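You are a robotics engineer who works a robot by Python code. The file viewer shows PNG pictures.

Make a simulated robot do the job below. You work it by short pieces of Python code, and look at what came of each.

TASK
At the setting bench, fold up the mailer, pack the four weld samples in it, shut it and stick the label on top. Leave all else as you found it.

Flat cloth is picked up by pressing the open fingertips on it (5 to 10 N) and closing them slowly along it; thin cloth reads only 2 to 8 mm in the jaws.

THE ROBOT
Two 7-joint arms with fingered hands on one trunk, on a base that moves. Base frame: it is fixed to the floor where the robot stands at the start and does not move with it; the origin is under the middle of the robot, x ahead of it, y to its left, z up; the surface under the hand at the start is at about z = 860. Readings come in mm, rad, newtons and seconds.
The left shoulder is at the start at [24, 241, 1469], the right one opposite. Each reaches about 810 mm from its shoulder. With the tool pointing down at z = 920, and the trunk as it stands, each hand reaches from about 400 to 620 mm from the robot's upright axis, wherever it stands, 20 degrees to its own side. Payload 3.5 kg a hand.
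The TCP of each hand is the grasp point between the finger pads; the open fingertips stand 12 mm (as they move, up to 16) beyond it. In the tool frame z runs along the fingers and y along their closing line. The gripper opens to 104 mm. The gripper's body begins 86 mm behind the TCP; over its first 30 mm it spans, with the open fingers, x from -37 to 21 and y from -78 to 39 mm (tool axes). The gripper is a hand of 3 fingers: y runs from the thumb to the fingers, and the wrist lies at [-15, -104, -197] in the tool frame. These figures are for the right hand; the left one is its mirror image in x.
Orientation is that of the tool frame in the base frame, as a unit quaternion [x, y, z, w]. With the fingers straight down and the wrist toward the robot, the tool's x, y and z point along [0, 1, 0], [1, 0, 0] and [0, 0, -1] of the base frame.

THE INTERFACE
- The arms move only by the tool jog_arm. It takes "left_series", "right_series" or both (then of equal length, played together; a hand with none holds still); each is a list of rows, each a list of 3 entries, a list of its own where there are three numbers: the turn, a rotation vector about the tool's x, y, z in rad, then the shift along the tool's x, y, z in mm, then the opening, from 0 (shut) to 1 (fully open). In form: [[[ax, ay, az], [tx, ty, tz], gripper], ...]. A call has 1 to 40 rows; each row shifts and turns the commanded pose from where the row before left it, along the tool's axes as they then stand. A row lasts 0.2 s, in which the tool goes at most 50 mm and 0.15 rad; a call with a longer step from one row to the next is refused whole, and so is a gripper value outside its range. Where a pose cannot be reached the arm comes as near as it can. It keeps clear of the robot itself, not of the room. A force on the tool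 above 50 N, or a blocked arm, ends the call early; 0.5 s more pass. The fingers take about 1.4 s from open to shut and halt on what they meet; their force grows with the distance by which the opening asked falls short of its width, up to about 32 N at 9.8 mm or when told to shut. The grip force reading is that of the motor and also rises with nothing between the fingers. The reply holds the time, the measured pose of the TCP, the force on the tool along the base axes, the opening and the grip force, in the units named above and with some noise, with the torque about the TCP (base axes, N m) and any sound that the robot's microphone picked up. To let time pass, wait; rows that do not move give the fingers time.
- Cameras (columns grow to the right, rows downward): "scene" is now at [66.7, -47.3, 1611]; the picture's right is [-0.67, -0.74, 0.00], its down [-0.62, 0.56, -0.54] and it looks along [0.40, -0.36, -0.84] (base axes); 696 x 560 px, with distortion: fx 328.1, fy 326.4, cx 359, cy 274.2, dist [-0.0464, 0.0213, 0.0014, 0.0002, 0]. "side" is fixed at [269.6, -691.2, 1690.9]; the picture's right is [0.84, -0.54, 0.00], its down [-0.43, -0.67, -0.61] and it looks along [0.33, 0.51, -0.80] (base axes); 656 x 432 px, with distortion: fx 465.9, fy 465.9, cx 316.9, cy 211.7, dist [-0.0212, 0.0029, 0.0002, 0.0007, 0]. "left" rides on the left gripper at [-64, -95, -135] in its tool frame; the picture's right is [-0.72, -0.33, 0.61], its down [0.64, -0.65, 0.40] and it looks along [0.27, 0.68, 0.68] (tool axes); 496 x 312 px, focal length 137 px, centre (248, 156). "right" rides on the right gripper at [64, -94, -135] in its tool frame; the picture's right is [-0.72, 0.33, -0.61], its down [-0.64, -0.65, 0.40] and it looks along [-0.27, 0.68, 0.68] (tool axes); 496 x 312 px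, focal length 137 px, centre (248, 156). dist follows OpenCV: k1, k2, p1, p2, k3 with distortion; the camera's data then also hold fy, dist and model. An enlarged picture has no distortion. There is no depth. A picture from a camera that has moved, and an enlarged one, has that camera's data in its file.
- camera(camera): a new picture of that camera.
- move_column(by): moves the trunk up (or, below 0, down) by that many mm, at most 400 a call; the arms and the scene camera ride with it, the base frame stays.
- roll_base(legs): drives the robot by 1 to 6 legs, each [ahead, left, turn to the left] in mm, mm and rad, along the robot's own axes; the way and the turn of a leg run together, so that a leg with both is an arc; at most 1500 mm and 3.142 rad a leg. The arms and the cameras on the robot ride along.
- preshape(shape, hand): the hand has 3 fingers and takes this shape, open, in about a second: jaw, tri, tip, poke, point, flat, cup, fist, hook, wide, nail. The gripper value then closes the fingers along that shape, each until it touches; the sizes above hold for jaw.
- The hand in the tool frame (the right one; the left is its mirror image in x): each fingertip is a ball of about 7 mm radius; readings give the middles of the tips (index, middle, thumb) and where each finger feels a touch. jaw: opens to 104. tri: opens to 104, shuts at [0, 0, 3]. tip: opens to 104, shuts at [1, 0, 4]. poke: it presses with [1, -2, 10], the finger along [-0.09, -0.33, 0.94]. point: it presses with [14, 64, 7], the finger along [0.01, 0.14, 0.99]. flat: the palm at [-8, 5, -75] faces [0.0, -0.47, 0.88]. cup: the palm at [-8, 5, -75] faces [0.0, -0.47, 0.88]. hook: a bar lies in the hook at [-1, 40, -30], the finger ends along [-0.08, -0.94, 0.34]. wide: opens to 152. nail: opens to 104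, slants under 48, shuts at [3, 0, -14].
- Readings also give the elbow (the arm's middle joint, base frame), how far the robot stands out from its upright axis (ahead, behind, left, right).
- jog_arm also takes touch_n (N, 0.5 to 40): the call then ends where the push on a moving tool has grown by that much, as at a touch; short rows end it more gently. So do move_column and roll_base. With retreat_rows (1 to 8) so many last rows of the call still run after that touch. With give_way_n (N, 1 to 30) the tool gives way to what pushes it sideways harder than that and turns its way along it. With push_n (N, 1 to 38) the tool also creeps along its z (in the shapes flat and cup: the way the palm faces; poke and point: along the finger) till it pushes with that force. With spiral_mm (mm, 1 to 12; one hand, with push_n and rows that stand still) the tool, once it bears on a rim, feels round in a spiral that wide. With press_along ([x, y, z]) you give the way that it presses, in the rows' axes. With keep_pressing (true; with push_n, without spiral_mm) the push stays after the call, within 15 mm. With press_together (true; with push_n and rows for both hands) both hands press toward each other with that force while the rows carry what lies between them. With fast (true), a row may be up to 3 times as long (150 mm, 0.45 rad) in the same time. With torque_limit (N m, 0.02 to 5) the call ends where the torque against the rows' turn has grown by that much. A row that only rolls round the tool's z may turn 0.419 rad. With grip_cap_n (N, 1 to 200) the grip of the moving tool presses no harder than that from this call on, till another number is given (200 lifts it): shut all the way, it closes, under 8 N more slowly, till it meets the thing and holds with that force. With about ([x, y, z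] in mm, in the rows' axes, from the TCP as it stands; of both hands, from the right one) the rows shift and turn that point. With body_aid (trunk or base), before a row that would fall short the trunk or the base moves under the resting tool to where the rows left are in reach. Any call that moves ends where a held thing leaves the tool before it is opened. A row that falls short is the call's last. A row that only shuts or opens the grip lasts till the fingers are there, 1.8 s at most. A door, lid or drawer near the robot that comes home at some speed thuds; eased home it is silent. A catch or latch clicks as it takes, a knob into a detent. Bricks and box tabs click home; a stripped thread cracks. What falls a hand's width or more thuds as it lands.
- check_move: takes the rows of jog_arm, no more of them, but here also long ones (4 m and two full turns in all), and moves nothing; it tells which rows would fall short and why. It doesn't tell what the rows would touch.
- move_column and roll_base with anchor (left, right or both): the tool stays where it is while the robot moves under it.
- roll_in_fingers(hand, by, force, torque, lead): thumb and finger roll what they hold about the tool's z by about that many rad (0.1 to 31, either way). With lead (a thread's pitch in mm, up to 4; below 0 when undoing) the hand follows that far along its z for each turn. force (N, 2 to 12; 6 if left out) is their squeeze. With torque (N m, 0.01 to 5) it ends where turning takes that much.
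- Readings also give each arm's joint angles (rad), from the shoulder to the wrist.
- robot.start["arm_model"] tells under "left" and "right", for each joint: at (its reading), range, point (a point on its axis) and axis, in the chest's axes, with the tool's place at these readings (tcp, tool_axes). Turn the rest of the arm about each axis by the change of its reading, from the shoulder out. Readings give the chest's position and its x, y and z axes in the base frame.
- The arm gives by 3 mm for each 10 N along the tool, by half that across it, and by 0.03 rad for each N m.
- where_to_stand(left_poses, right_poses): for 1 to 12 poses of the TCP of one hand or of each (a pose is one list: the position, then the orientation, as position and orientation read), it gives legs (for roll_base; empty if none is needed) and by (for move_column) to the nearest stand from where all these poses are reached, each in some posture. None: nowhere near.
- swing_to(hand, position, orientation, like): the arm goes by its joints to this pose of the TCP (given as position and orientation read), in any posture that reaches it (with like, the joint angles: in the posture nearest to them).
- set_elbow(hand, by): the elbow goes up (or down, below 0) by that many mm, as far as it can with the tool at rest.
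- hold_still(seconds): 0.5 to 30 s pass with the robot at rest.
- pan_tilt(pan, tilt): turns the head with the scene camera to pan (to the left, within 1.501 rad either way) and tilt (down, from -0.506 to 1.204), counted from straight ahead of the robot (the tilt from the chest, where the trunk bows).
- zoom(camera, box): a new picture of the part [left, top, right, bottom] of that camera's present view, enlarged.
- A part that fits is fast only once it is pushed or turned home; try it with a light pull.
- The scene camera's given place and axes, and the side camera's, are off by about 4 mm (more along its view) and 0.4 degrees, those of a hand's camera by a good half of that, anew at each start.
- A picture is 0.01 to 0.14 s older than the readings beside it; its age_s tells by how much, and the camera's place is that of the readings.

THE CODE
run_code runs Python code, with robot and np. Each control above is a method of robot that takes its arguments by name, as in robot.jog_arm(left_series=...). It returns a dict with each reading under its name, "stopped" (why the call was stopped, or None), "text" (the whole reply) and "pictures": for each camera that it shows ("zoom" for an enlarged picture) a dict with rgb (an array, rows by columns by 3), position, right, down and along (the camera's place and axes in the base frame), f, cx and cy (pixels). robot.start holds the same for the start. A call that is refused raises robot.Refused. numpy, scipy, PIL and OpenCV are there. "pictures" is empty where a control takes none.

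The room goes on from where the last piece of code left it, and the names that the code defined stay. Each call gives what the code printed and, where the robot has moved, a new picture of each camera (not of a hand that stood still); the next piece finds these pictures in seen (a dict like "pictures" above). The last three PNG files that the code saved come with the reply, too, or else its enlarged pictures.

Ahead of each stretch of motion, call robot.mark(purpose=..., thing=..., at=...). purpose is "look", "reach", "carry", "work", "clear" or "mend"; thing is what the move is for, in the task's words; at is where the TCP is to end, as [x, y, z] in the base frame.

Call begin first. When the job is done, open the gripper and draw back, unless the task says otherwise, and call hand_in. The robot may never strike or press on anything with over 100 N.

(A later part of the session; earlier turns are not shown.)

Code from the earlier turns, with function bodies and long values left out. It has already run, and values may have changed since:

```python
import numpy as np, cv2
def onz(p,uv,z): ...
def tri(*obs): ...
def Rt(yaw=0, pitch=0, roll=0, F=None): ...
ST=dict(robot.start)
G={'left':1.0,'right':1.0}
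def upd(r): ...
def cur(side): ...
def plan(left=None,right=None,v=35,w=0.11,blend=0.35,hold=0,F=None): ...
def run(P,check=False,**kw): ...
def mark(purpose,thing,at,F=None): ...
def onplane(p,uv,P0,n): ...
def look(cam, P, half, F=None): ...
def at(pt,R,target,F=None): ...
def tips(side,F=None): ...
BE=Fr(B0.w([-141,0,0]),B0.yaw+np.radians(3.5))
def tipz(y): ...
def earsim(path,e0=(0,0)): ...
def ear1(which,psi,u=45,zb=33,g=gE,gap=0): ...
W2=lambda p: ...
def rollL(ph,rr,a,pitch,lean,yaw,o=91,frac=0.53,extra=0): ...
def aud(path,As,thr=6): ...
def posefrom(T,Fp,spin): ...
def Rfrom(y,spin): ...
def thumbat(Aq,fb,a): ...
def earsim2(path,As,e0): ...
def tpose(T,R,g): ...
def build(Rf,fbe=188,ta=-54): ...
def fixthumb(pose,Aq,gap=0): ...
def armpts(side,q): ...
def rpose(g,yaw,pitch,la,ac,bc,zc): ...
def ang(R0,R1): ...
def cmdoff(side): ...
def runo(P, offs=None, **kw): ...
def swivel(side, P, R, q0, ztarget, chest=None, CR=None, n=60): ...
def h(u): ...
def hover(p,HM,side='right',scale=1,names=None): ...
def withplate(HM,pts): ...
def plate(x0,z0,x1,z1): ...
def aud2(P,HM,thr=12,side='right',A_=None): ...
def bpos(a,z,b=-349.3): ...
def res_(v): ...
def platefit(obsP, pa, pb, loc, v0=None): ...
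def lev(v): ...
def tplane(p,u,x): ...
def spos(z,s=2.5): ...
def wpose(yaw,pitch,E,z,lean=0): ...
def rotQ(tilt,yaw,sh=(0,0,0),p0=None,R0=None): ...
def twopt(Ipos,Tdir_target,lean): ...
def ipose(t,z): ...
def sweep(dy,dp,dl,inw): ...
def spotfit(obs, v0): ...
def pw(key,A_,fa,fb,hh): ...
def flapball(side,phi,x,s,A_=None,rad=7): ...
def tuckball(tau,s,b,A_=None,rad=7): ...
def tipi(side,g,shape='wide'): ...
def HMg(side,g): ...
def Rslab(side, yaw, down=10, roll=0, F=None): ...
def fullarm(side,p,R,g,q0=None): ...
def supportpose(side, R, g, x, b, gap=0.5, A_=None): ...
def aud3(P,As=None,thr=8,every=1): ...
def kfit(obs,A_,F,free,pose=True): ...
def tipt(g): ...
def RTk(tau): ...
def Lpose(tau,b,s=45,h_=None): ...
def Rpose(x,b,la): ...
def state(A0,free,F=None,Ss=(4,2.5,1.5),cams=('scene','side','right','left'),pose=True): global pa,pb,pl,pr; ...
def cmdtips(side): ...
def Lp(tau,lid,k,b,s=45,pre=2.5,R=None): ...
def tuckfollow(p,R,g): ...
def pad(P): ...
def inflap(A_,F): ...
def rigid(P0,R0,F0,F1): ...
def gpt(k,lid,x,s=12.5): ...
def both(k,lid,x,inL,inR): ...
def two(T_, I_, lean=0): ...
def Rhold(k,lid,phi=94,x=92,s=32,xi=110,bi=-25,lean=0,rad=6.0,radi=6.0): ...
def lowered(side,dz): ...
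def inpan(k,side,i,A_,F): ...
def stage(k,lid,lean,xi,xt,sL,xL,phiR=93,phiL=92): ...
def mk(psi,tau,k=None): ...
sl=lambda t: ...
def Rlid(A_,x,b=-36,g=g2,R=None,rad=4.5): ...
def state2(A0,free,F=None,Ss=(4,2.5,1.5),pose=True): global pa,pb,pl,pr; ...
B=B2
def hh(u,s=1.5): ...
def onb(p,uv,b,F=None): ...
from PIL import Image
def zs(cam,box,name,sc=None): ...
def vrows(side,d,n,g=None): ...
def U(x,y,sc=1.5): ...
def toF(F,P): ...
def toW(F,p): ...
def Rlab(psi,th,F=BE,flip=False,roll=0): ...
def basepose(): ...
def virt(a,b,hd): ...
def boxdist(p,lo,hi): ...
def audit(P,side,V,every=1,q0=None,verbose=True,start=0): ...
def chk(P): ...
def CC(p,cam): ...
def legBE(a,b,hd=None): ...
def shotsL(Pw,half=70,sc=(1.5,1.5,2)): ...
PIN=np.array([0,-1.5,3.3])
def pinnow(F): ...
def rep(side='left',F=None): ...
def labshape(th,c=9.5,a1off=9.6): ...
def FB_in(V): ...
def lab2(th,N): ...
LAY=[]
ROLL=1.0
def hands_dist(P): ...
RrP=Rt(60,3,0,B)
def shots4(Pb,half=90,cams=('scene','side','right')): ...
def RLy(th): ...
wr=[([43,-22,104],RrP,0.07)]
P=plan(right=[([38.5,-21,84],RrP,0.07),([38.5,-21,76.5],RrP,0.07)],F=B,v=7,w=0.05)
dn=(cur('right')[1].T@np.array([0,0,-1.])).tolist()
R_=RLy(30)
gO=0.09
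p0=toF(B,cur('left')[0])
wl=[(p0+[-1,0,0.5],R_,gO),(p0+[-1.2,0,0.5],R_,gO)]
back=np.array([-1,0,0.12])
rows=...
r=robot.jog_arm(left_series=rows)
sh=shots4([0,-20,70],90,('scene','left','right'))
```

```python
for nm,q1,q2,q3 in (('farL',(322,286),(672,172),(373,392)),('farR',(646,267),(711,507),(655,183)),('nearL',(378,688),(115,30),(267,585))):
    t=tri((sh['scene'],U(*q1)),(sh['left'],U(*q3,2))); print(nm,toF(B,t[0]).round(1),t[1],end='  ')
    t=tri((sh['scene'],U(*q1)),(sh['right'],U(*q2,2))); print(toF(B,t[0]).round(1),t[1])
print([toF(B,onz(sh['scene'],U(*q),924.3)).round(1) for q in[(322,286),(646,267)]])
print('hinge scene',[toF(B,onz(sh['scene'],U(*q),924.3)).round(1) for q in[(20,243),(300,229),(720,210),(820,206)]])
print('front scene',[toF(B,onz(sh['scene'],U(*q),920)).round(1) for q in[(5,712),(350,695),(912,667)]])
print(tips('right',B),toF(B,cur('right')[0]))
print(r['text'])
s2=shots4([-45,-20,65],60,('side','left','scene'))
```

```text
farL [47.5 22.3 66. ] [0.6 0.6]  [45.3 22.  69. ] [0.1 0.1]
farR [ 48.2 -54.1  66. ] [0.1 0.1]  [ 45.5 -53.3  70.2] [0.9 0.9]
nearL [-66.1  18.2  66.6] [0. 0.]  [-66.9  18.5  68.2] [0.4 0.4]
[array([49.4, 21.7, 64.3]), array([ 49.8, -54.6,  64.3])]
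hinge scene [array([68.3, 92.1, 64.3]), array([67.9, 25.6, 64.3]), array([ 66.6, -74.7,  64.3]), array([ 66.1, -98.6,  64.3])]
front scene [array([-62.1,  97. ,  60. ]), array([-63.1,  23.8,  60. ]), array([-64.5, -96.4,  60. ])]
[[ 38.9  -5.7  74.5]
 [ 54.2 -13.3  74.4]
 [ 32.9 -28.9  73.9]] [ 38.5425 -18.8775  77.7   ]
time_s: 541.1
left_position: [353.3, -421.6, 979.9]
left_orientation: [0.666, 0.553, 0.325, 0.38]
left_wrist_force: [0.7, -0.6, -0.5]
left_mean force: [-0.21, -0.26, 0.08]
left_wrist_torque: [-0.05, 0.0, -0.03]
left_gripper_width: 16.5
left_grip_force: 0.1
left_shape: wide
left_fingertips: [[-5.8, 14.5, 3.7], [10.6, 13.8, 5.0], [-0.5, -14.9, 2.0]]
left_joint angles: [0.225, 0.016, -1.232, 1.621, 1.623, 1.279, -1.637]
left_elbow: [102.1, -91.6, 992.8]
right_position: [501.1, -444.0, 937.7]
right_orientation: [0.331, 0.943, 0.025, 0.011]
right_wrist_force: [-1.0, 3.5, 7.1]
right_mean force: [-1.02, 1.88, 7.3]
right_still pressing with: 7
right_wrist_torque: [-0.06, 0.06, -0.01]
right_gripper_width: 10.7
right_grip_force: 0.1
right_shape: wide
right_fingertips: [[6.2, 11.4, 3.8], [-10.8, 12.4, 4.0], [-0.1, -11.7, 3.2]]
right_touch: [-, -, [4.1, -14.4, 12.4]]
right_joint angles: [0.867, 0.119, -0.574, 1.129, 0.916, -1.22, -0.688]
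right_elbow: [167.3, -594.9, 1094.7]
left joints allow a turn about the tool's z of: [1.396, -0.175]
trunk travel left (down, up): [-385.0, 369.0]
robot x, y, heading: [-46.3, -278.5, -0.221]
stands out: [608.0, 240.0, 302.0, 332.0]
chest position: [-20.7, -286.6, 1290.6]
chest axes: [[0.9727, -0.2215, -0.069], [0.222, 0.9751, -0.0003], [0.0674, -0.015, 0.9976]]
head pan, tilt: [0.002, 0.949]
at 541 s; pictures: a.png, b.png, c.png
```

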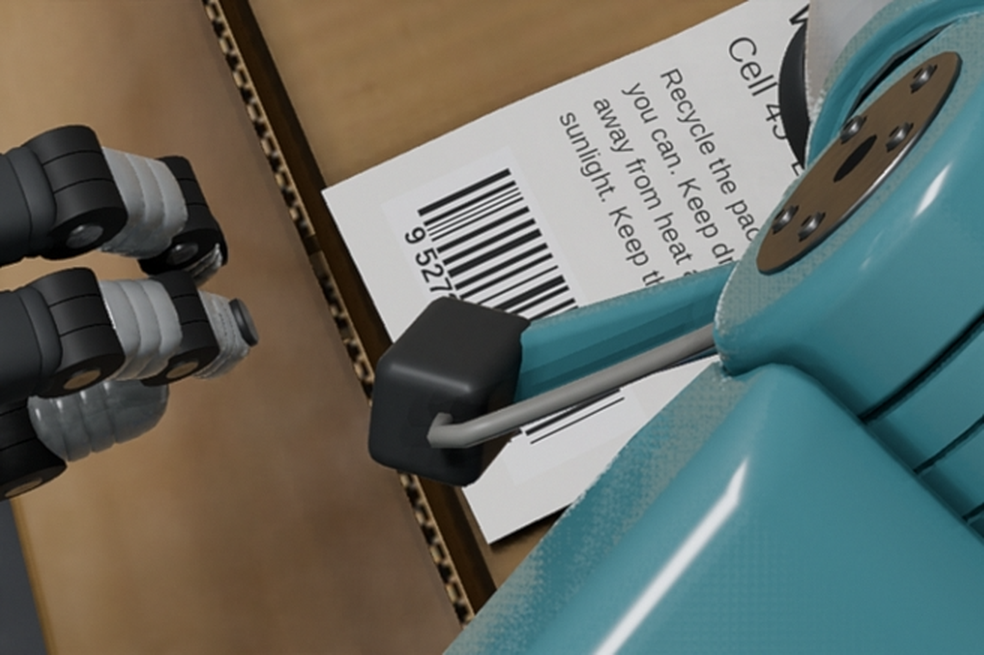

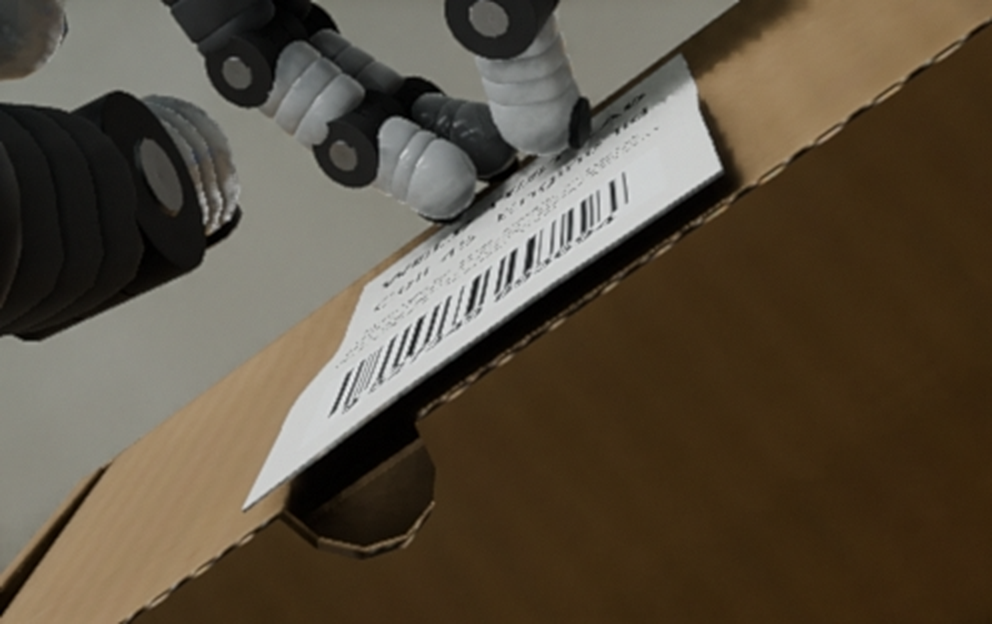

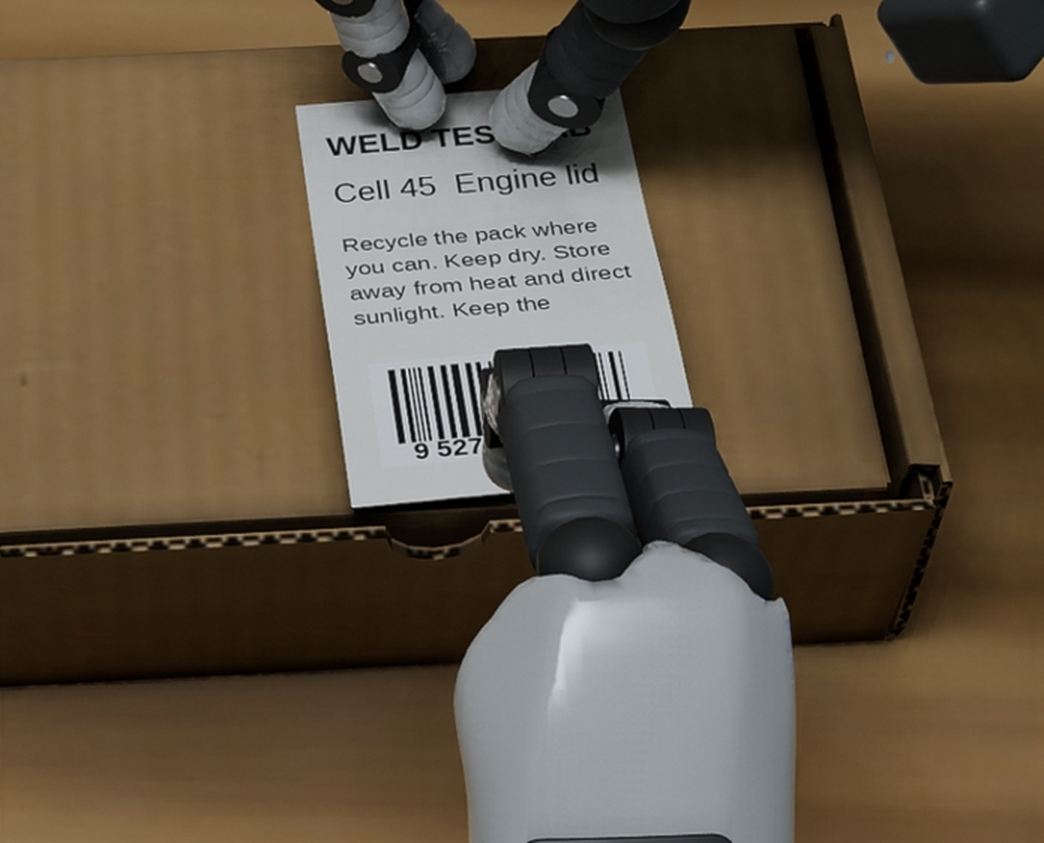

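```python
print(cmdoff('right'))
mark('mend','label',[38.5,-19,83],B)
rows=vrows('right',[0,0,7],4)+vrows('right',[0,0,0],3)
r=robot.jog_arm(right_series=rows); upd(r)
print(r['stopped'],r.get('right_mean force'),r.get('right_touch'),r.get('heard'),toF(B,cur('right')[0]))
print(tips('right',B))
sh=shots4([0,-20,70],90,('scene','left','right'))
```

```text
[ 0.0236 -2.311  -3.5984]
None [0.04, 0.52, -0.25] None None [ 38.7371 -20.7702  80.8   ]
[[ 39.1  -7.6  77.6]
 [ 54.4 -15.2  77.5]
 [ 31.9 -32.2  76.8]]
at 543 s; pictures: scene, side, a.png, b.png, c.png
```

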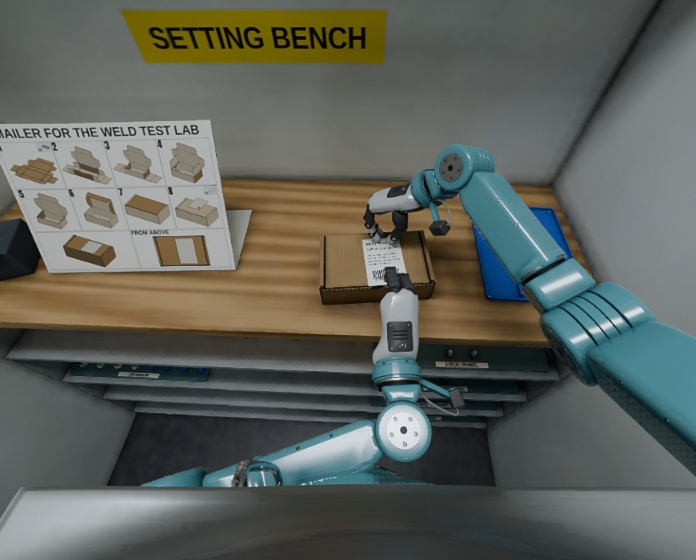

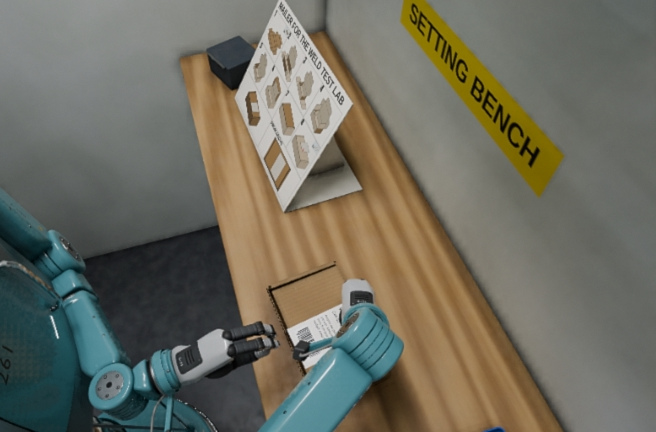

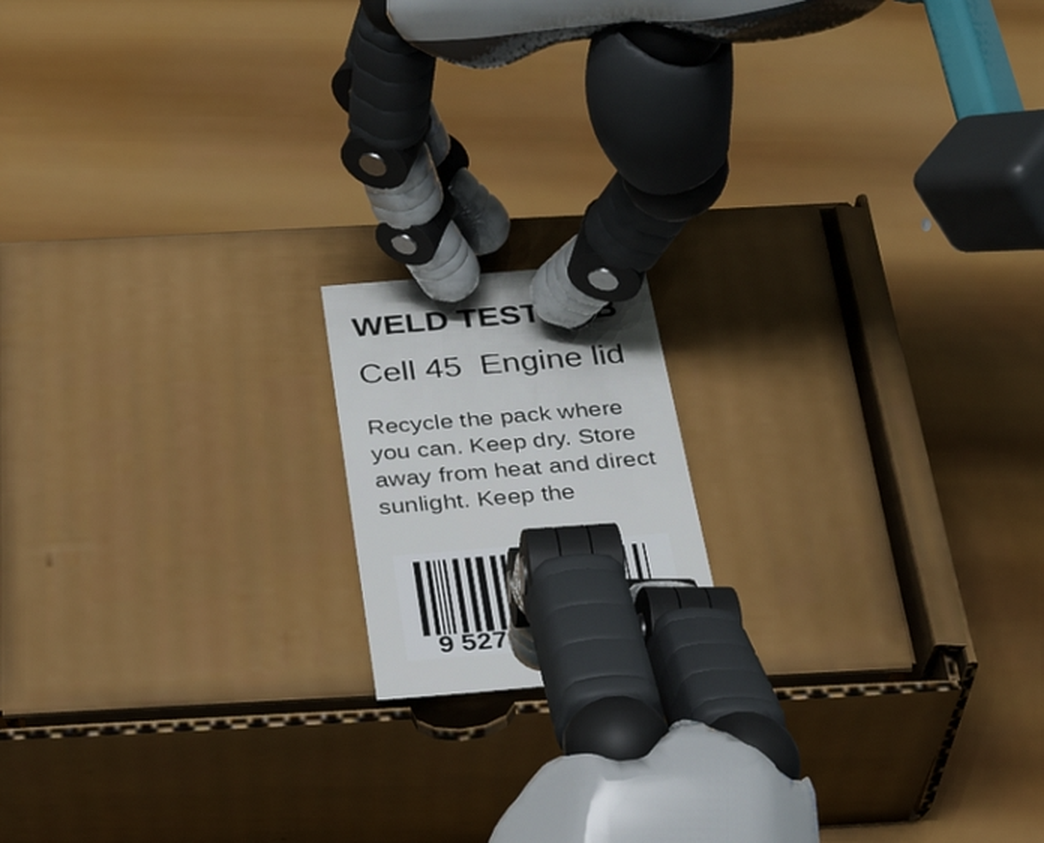

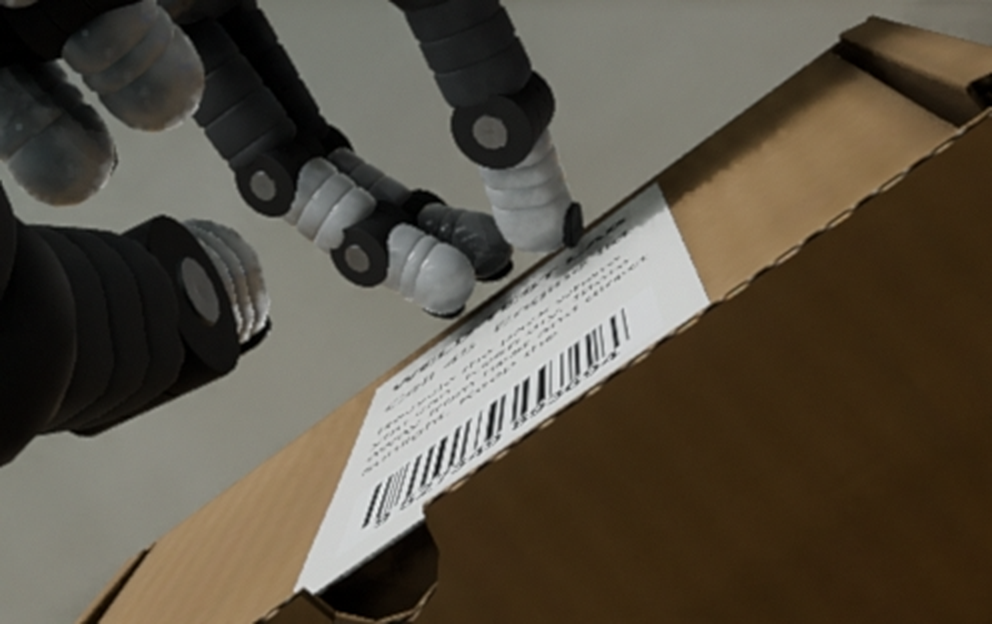

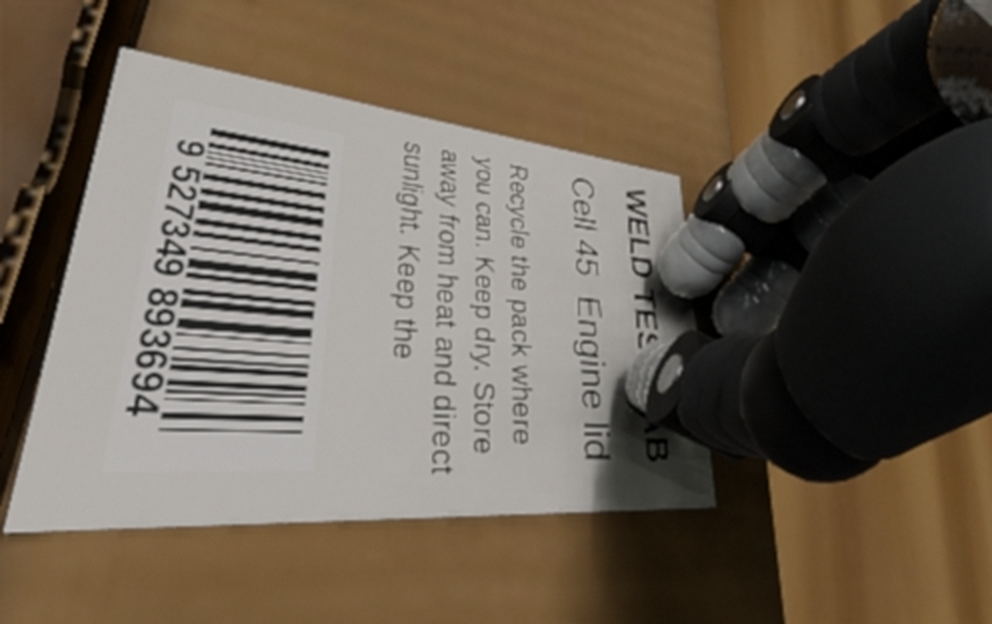

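```python
def lidz(a): return 64.3+(a-68)*(4.0/131)
def onlid(p,uv,dz=0.0):
    n=B.R@np.array([-4.0/131,0,1]); n/=np.linalg.norm(n)
    return toF(B,onplane(p,uv,toW(B,[68,0,64.3+dz]),n))
print([onlid(sh['scene'],U(*q),0.5).round(1) for q in[(321,287),(645,268),(375,699),(540,690)]])
print('right cam',[onlid(sh['right'],U(*q,2),2.5).round(1) for q in[(679,176),(716,507),(122,47),(5,532)]])
print('right cam lid front edge',[onlid(sh['right'],U(*q,2),2).round(1) for q in[(146,3),(134,48)]])
pA=look('scene',[-62,20,62],25,B); Image.fromarray(pA['rgb']).resize((1044,843),Image.LANCZOS).save('a.png')
pB=look('side',[-62,10,62],35,B); Image.fromarray(pB['rgb']).resize((984,655),Image.LANCZOS).save('b.png')
pC=look('right',[-62,-20,62],50,B); Image.fromarray(pC['rgb']).resize((992,624),Image.LANCZOS).save('c.png')
```

```text
[array([49.3, 21.6, 64.2]), array([ 49.6, -54.6,  64.2]), array([-64.7,  18.4,  60.7]), array([-64.9, -16.7,  60.7])]
right cam [array([49. , 23.3, 66.2]), array([ 51.4, -52.9,  66.3]), array([-65. ,  19.2,  62.7]), array([-62.5, -56.6,  62.8])]
right cam lid front edge [array([-63.4,  29.7,  62.3]), array([-63.3,  20. ,  62.3])]
at 543 s; pictures: a.png, b.png, c.png
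```

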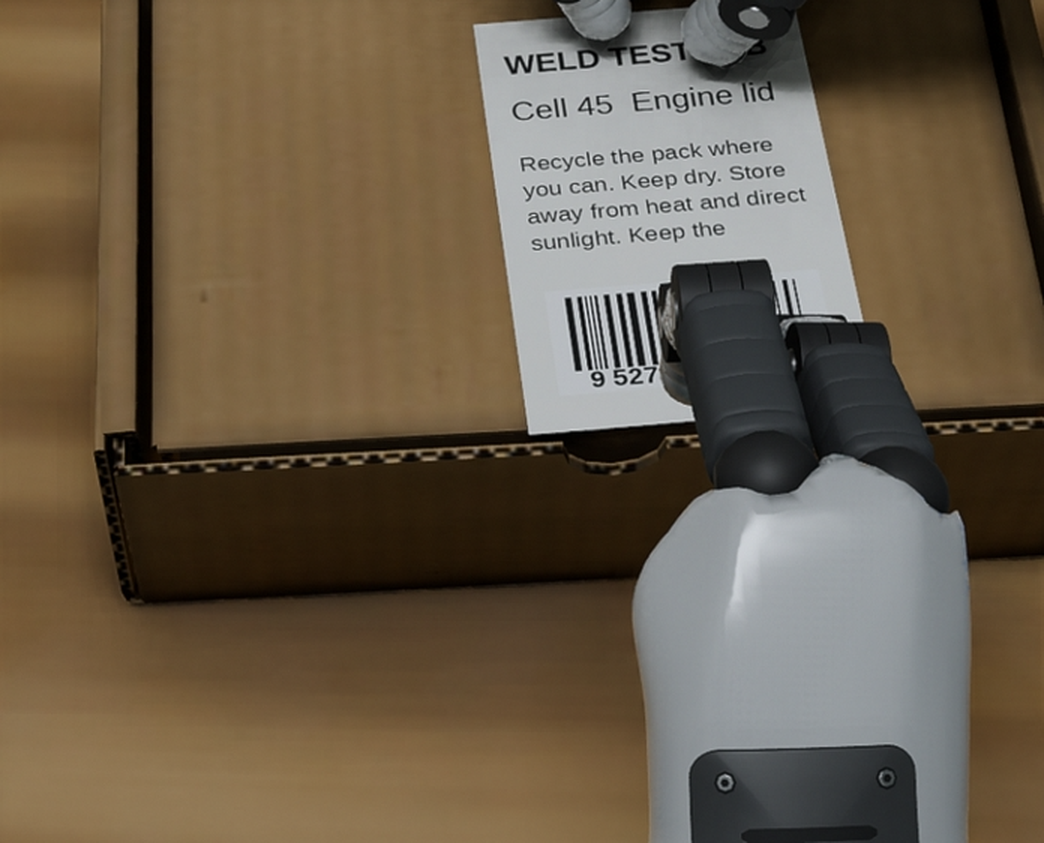

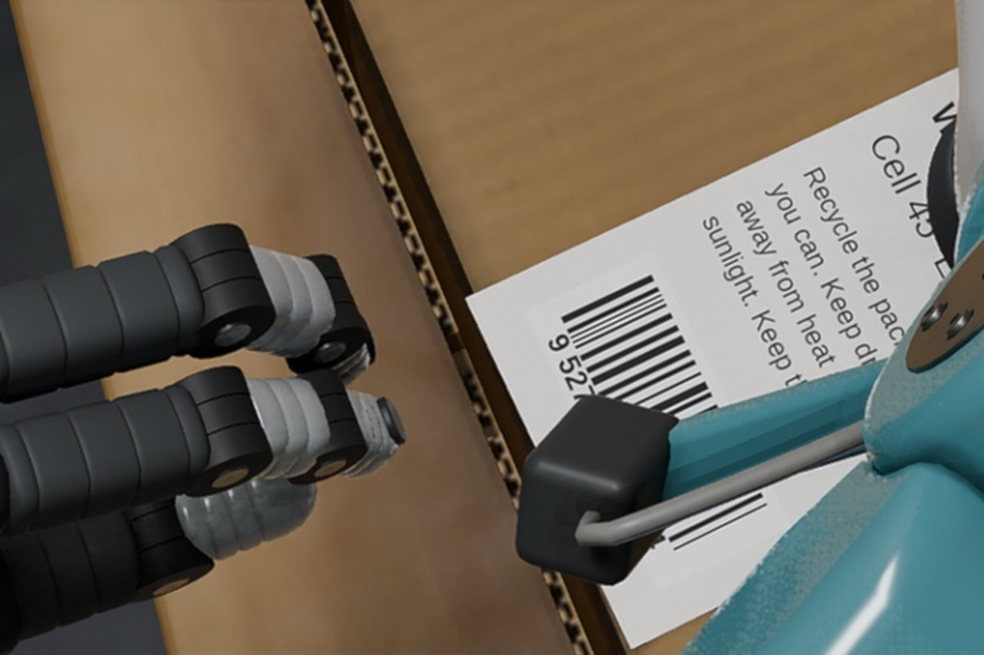

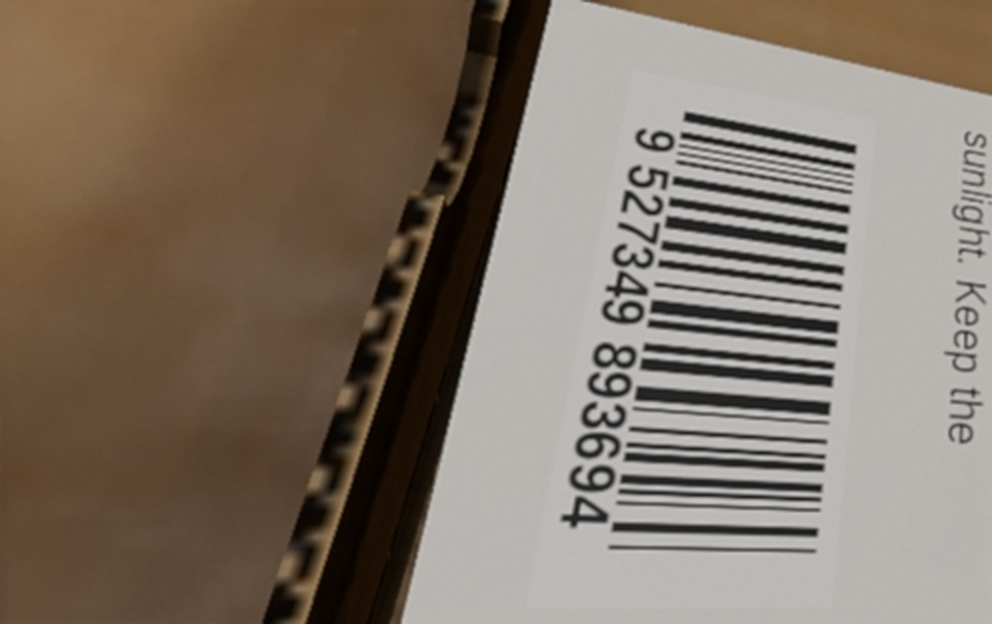

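```python
RF_=Rt(25,8,0,B)
wl=[([-125,175,140],Rlab(-30,30,B),0.45)]
wr=[([30,-26,100],RrP,0.07),([-50,-56,104],RF_,0.07)]
P=plan(left=wl,right=wr,F=B,v=22,w=0.1)
def arms_dist(P):
    best=(1e9,); ql=np.array(ST['left_joint angles']); qr=np.array(ST['right_joint angles'])
    for i,((p,R,g),(p2,R2,g2)) in enumerate(zip(P['left'],P['right'])):
        h1,ql,_,_=fullarm('left',p,R,max(g,0),ql); h2,qr,_,_=fullarm('right',p2,R2,g2,qr)
        w1=p+h1[0]@R.T; w2=p2+h2[0]@R2.T
        D=np.linalg.norm(w1[:,None]-w2[None],axis=2)-h1[1][:,None]-h2[1][None]
        j=np.unravel_index(D.argmin(),D.shape)
        if D[j]<best[0]: best=(round(float(D[j]),1),i,str(h1[2][j[0]]),str(h2[2][j[1]]))
    return best
print(len(P['left']),chk(P),arms_dist(P))
audit(P,'left',BE,100,q0=np.array(ST['left_joint angles'])); audit(P,'right',BE,100,q0=np.array(ST['right_joint angles']))
TF=np.array([0,106,-19.])
P2=plan(right=wr+[(at(TF,RF_,[35,-17,71],B),RF_,0.07),(at(TF,RF_,[-50,-17,69],B),RF_,0.07),(at(TF,RF_,[-50,10,69],B),RF_,0.07),(at(TF,RF_,[-50,-45,69],B),RF_,0.07)],left=wl,F=B,v=22,w=0.1)
print(chk(P2)); audit(P2,'right',BE,4,q0=np.array(ST['right_joint angles']))
```

```text
11 11 rows; every row is in reach (67.2, 0, 'index', 'cam')
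0 [ 29. -66. 121.] q [ 0.22  0.06 -1.23  1.67  1.64  1.26 -1.64] err 0.0 elbow [-299.  195.  133.] wrist [-194.  -65.  130.]
10 [ -4. 118. 140.] q [ 0.23  1.03 -1.18  2.17  1.6   0.83 -1.01] err 0.0 elbow [-324.  449.  258.] wrist [-202.  222.  148.]
{'bench': (95.0, 'thumb', 0), 'box': (53.0, 'thumbtip', 0), 'disp': (483.0, 'fore', 9), 'wallL': (414.0, 'fore', 10), 'wallR': (357.0, 'cam', 0), 'card': (232.0, 'thumbtip', 10)}
0 [177. -62.  87.] q [ 0.86  0.13 -0.57  1.17  0.92 -1.25 -0.67] err 0.0 elbow [-105. -295.  237.] wrist [ 143. -173.  279.]
10 [  95. -104.  104.] q [ 0.42  0.26 -0.51  1.96  0.34 -1.34  0.15] err 0.0 elbow [-209. -338.  163.] wrist [ -10. -185.  285.]
{'bench': (76.0, 'middletip', 0), 'box': (11.0, 'middletip', 0), 'disp': (737.0, 'index', 0), 'wallL': (948.0, 'middle', 0), 'wallR': (116.0, 'fore', 8), 'card': (281.0, 'middle', 0)}
18 rows; every row is in reach
0 [176. -63.  89.] q [ 0.86  0.14 -0.57  1.18  0.92 -1.25 -0.66] err 0.0 elbow [-105. -296.  237.] wrist [ 143. -173.  281.]
4 [130. -87. 102.] q [ 0.61  0.25 -0.54  1.69  0.63 -1.28 -0.16] err 0.0 elbow [-161. -334.  190.] wrist [  56. -187.  288.]
8 [  91. -107.   68.] q [ 0.36  0.28 -0.52  1.91  0.32 -1.22  0.13] err 0.0 elbow [-227. -343.  156.] wrist [ -14. -187.  248.]
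12 [  26. -116.   36.] q [ 0.14  0.34 -0.54  2.07  0.22 -1.16  0.17] err 0.0 elbow [-290. -364.  144.] wrist [ -79. -196.  217.]
16 [   5. -137.   35.] q [ 0.06  0.41 -0.5   2.15  0.24 -1.14  0.18] err 0.0 elbow [-312. -386.  148.] wrist [-100. -217.  216.]
17 [   6. -146.   35.] q [ 0.05  0.44 -0.48  2.16  0.27 -1.12  0.17] err 0.0 elbow [-313. -394.  151.] wrist [ -98. -226.  216.]
{'bench': (24.0, 'thumbtip', 12), 'box': (-9.0, 'middle', 10), 'disp': (737.0, 'index', 0), 'wallL': (948.0, 'middle', 0), 'wallR': (61.0, 'fore', 17), 'card': (282.0, 'middle', 0)}
at 543 s; pictures: scene, side
```

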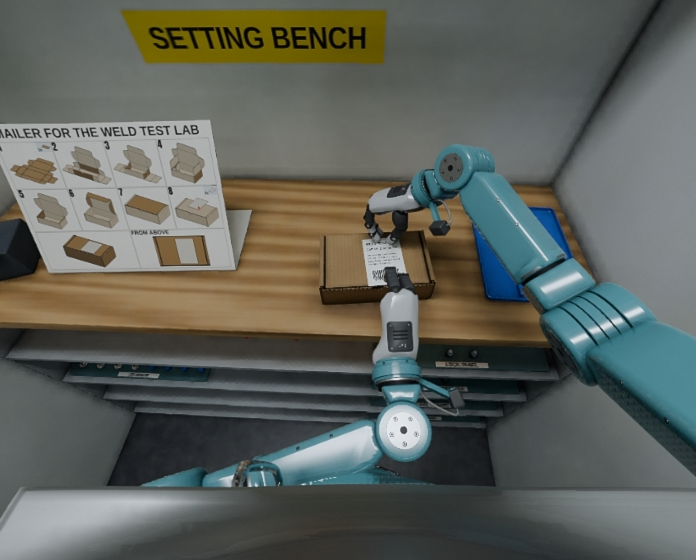

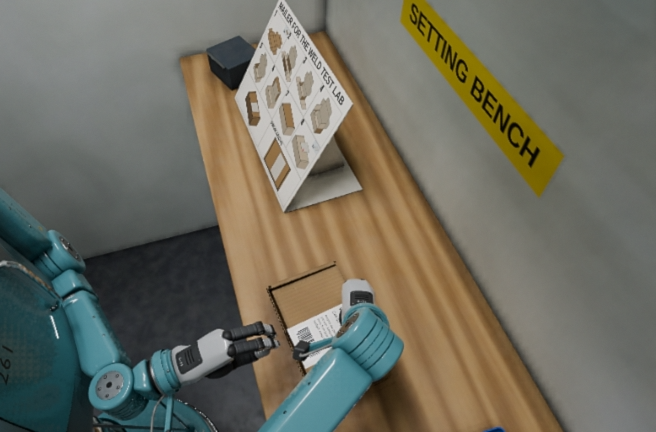

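```python
RF_=Rt(15,8,0,B)
wl=[([-125,175,140],Rlab(-30,30,B),0.45)]
wr=[([30,-24,100],RrP,0.07),([-62,-44,104],RF_,0.07)]
P=plan(left=wl,right=wr,F=B,v=22,w=0.1)
print(len(P['left']),chk(P),arms_dist(P))
mark('reach','label',at(TF,RF_,[30,-17,71],B),B)
r=run(P)
r=robot.preshape(shape='flat',hand='right'); upd(r); G['right']=1.0
print(r['stopped'],r['right_fingertips'],r['right_gripper_width'],r['right_shape'],toF(B,cur('right')[0]),toF(BE,ST['right_elbow']))
print(tips('right',B))
sh=shots4([0,-20,90],130,('scene','left','right'))
```

```text
11 11 rows; every row is in reach (67.6, 0, 'index', 'cam')
None [[12.2, 92.5, -21.0], [-11.7, 99.9, -12.2], [47.4, 53.1, -45.4]] 95.9 flat [-61.1006 -44.4711 104.5   ] [-212.6226 -327.5937  156.2   ]
[[ 21.8 -10.5 137.9]
 [ 36.1 -31.5 130.1]
 [-28.   13.  156.8]]
at 546 s; pictures: scene, right, left, side, a.png, b.png, c.png
```

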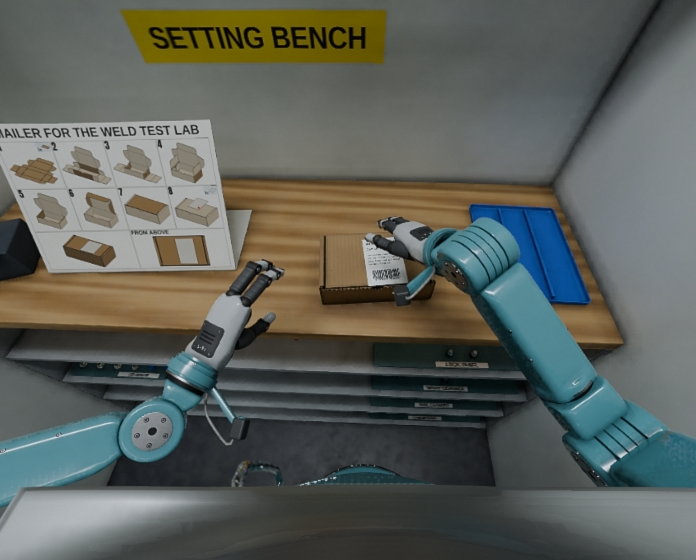

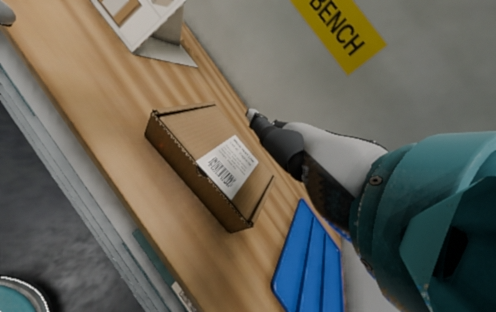

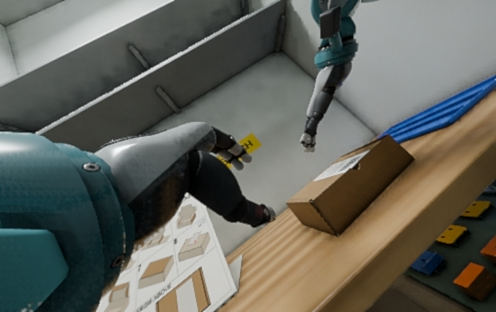

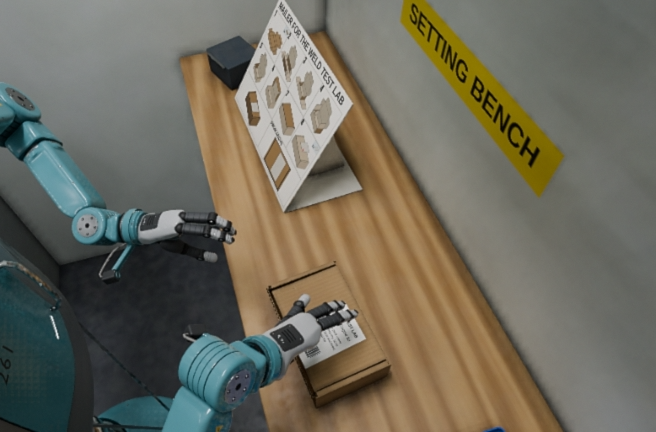

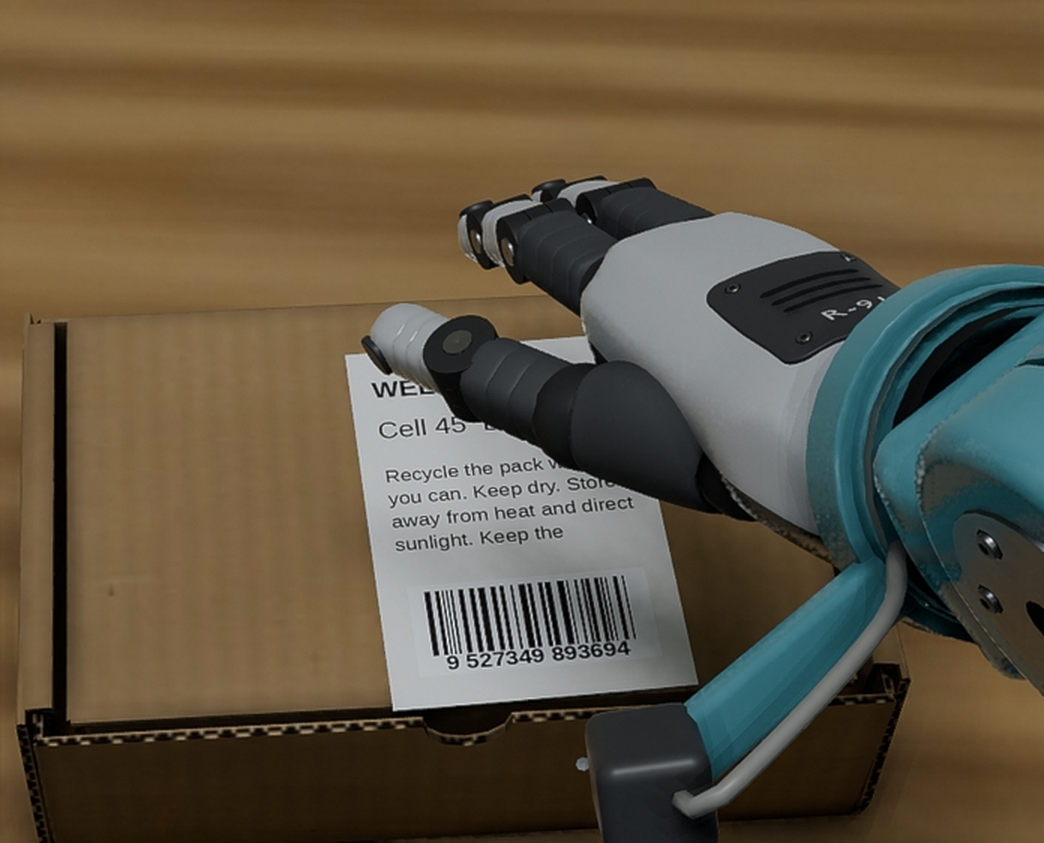

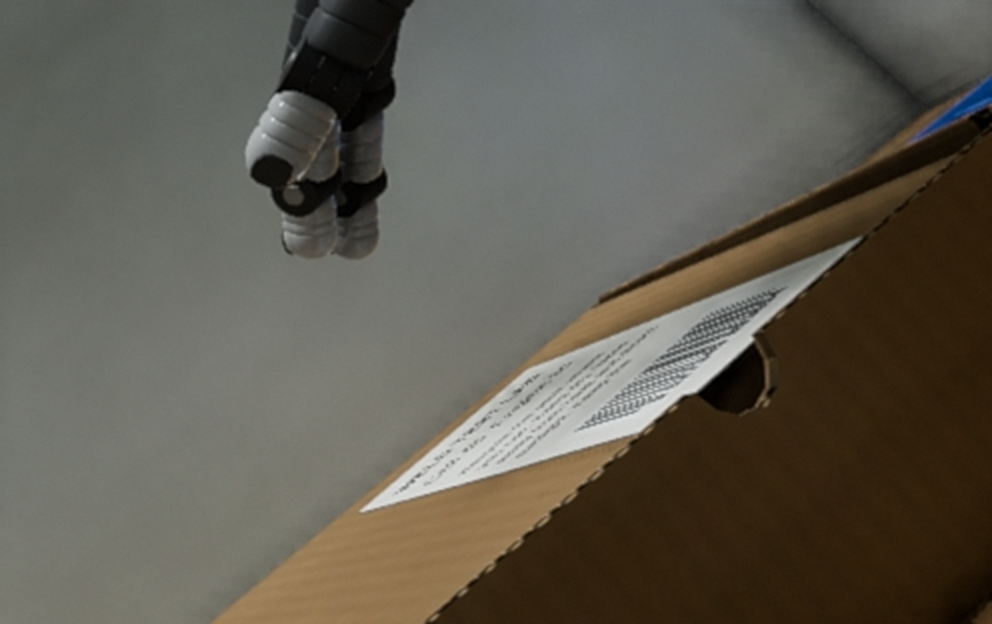

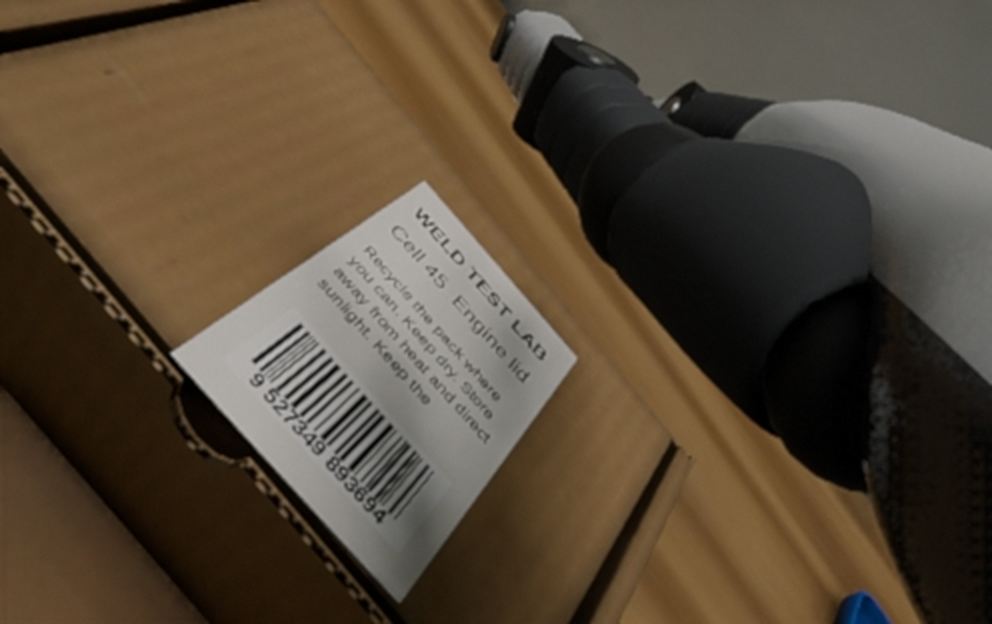

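```python
TM=np.array([-11.5,103,-16.])
P=plan(right=[(at(TM,RF_,[28,-22,88],B),RF_,1.0)],F=B,v=14,w=0.08,hold=1)
mark('reach','label',at(TM,RF_,[28,-20,71],B),B)
r=run(P)
print(ST['stopped'],ST['right_fingertips'],ST['right_gripper_width'],toF(B,cur('right')[0]),ST['right_wrist_force'],toF(BE,ST['right_elbow']))
print(tips('right',B))
sh=shots4([0,-20,80],90,('side','left','right'))
```

```text
None [[11.1, 95.8, -23.7], [-10.9, 105.1, -19.7], [40.4, 57.6, -46.7]] 0.0 [-71.083 -34.999  57.1  ] [0.4, -0.7, -0.1] [-240.5865 -329.4465  147.    ]
[[ 14.4  -0.6  94.2]
 [ 29.5 -19.4  91.6]
 [-32.9  17.1 111.5]]
at 548 s; pictures: scene, right, side, a.png, b.png, c.png
```

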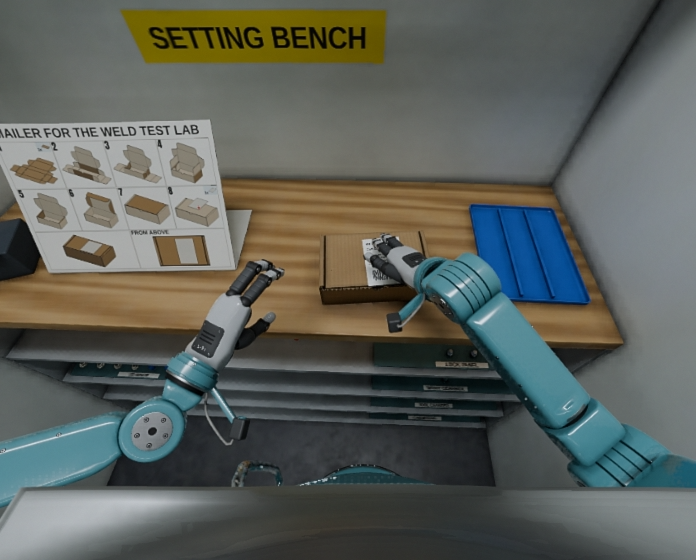

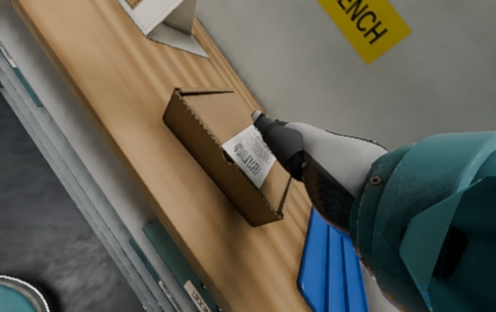

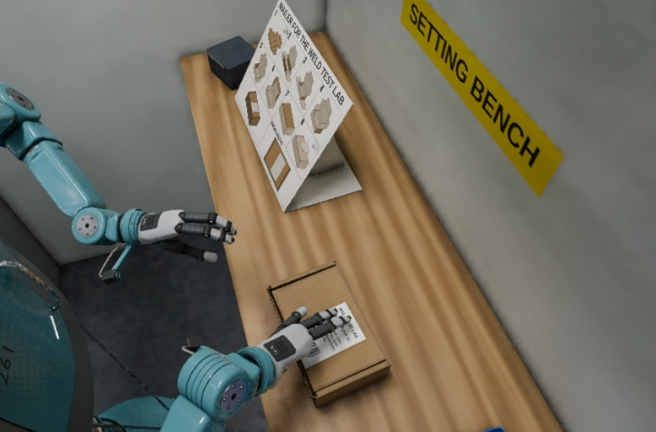

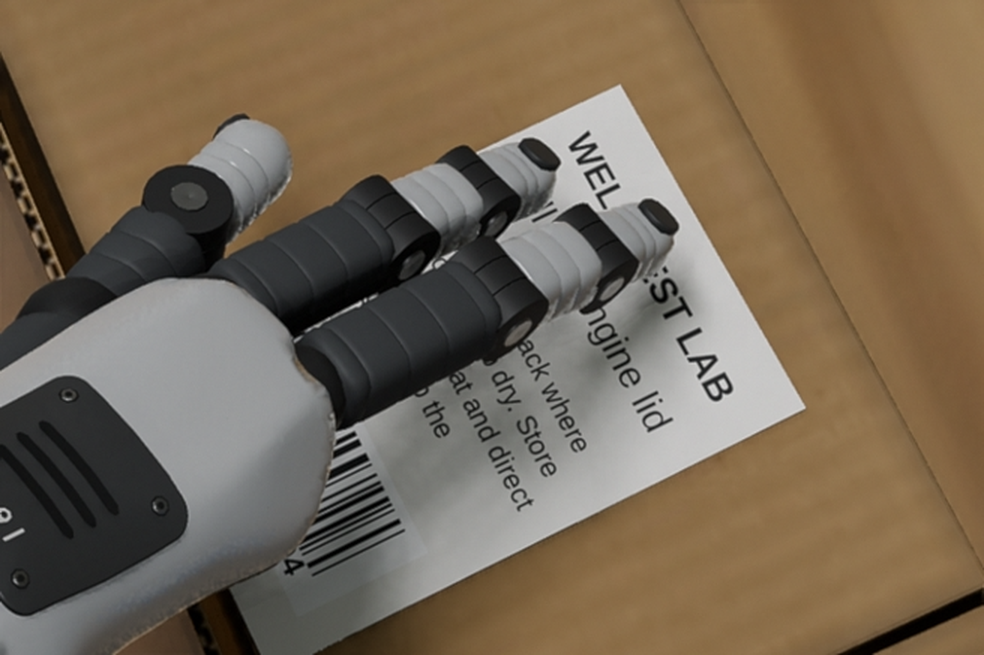

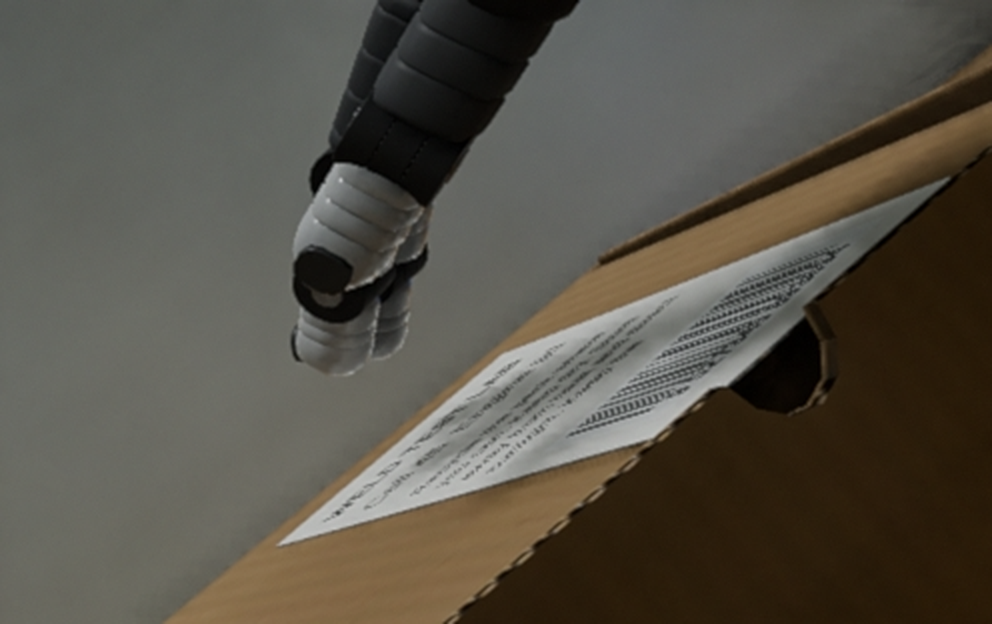

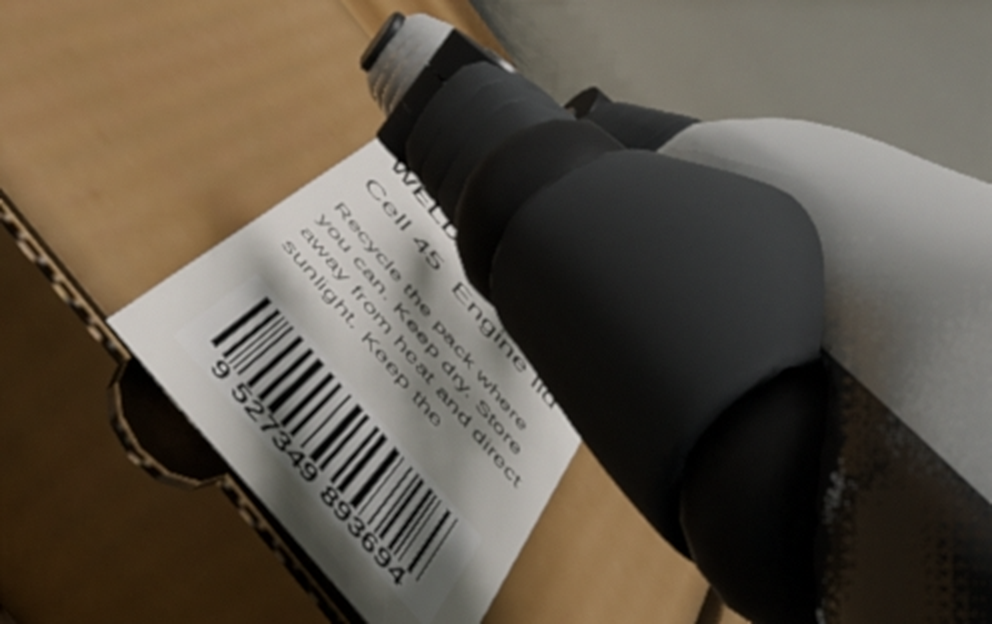

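```python
TM=np.array([-10.9,105.1,-19.7])
P=plan(right=[(at(TM,RF_,[30,-18,74],B),RF_,1.0)],F=B,v=7,w=0.08)
mark('mend','label',at(TM,RF_,[38,-18,71],B),B)
r=run(P); print(tips('right',B),ST['right_wrist_force'])
dn=(cur('right')[1].T@np.array([0,0,-1.])).tolist()
rows=vrows('right',[0,0,0],5)+vrows('right',B.R@np.array([8.5,0,0.25]),6)+vrows('right',[0,0,0],3)
r=robot.jog_arm(right_series=rows,push_n=2,press_along=dn); upd(r)
print(r['stopped'],r.get('right_mean force'),r.get('right_touch'),r.get('heard'),toF(B,cur('right')[0]))
print(tips('right',B))
sh=shots4([0,-20,80],90,('side','left','right'))
```

```text
[[ 13.3   0.2  77. ]
 [ 28.4 -18.6  74.4]
 [-34.   17.9  94.2]] [0.1, 0.6, -0.4]
None [-1.0, 0.12, 2.12] [None, [-10.1, 106.5, -13.6], None] None [-63.253  -34.5849  36.1   ]
[[ 21.9  -0.4  74.1]
 [ 37.7 -18.   71.2]
 [-25.5  17.4  90.9]]
at 552 s; pictures: scene, right, side, a.png, b.png, c.png
```

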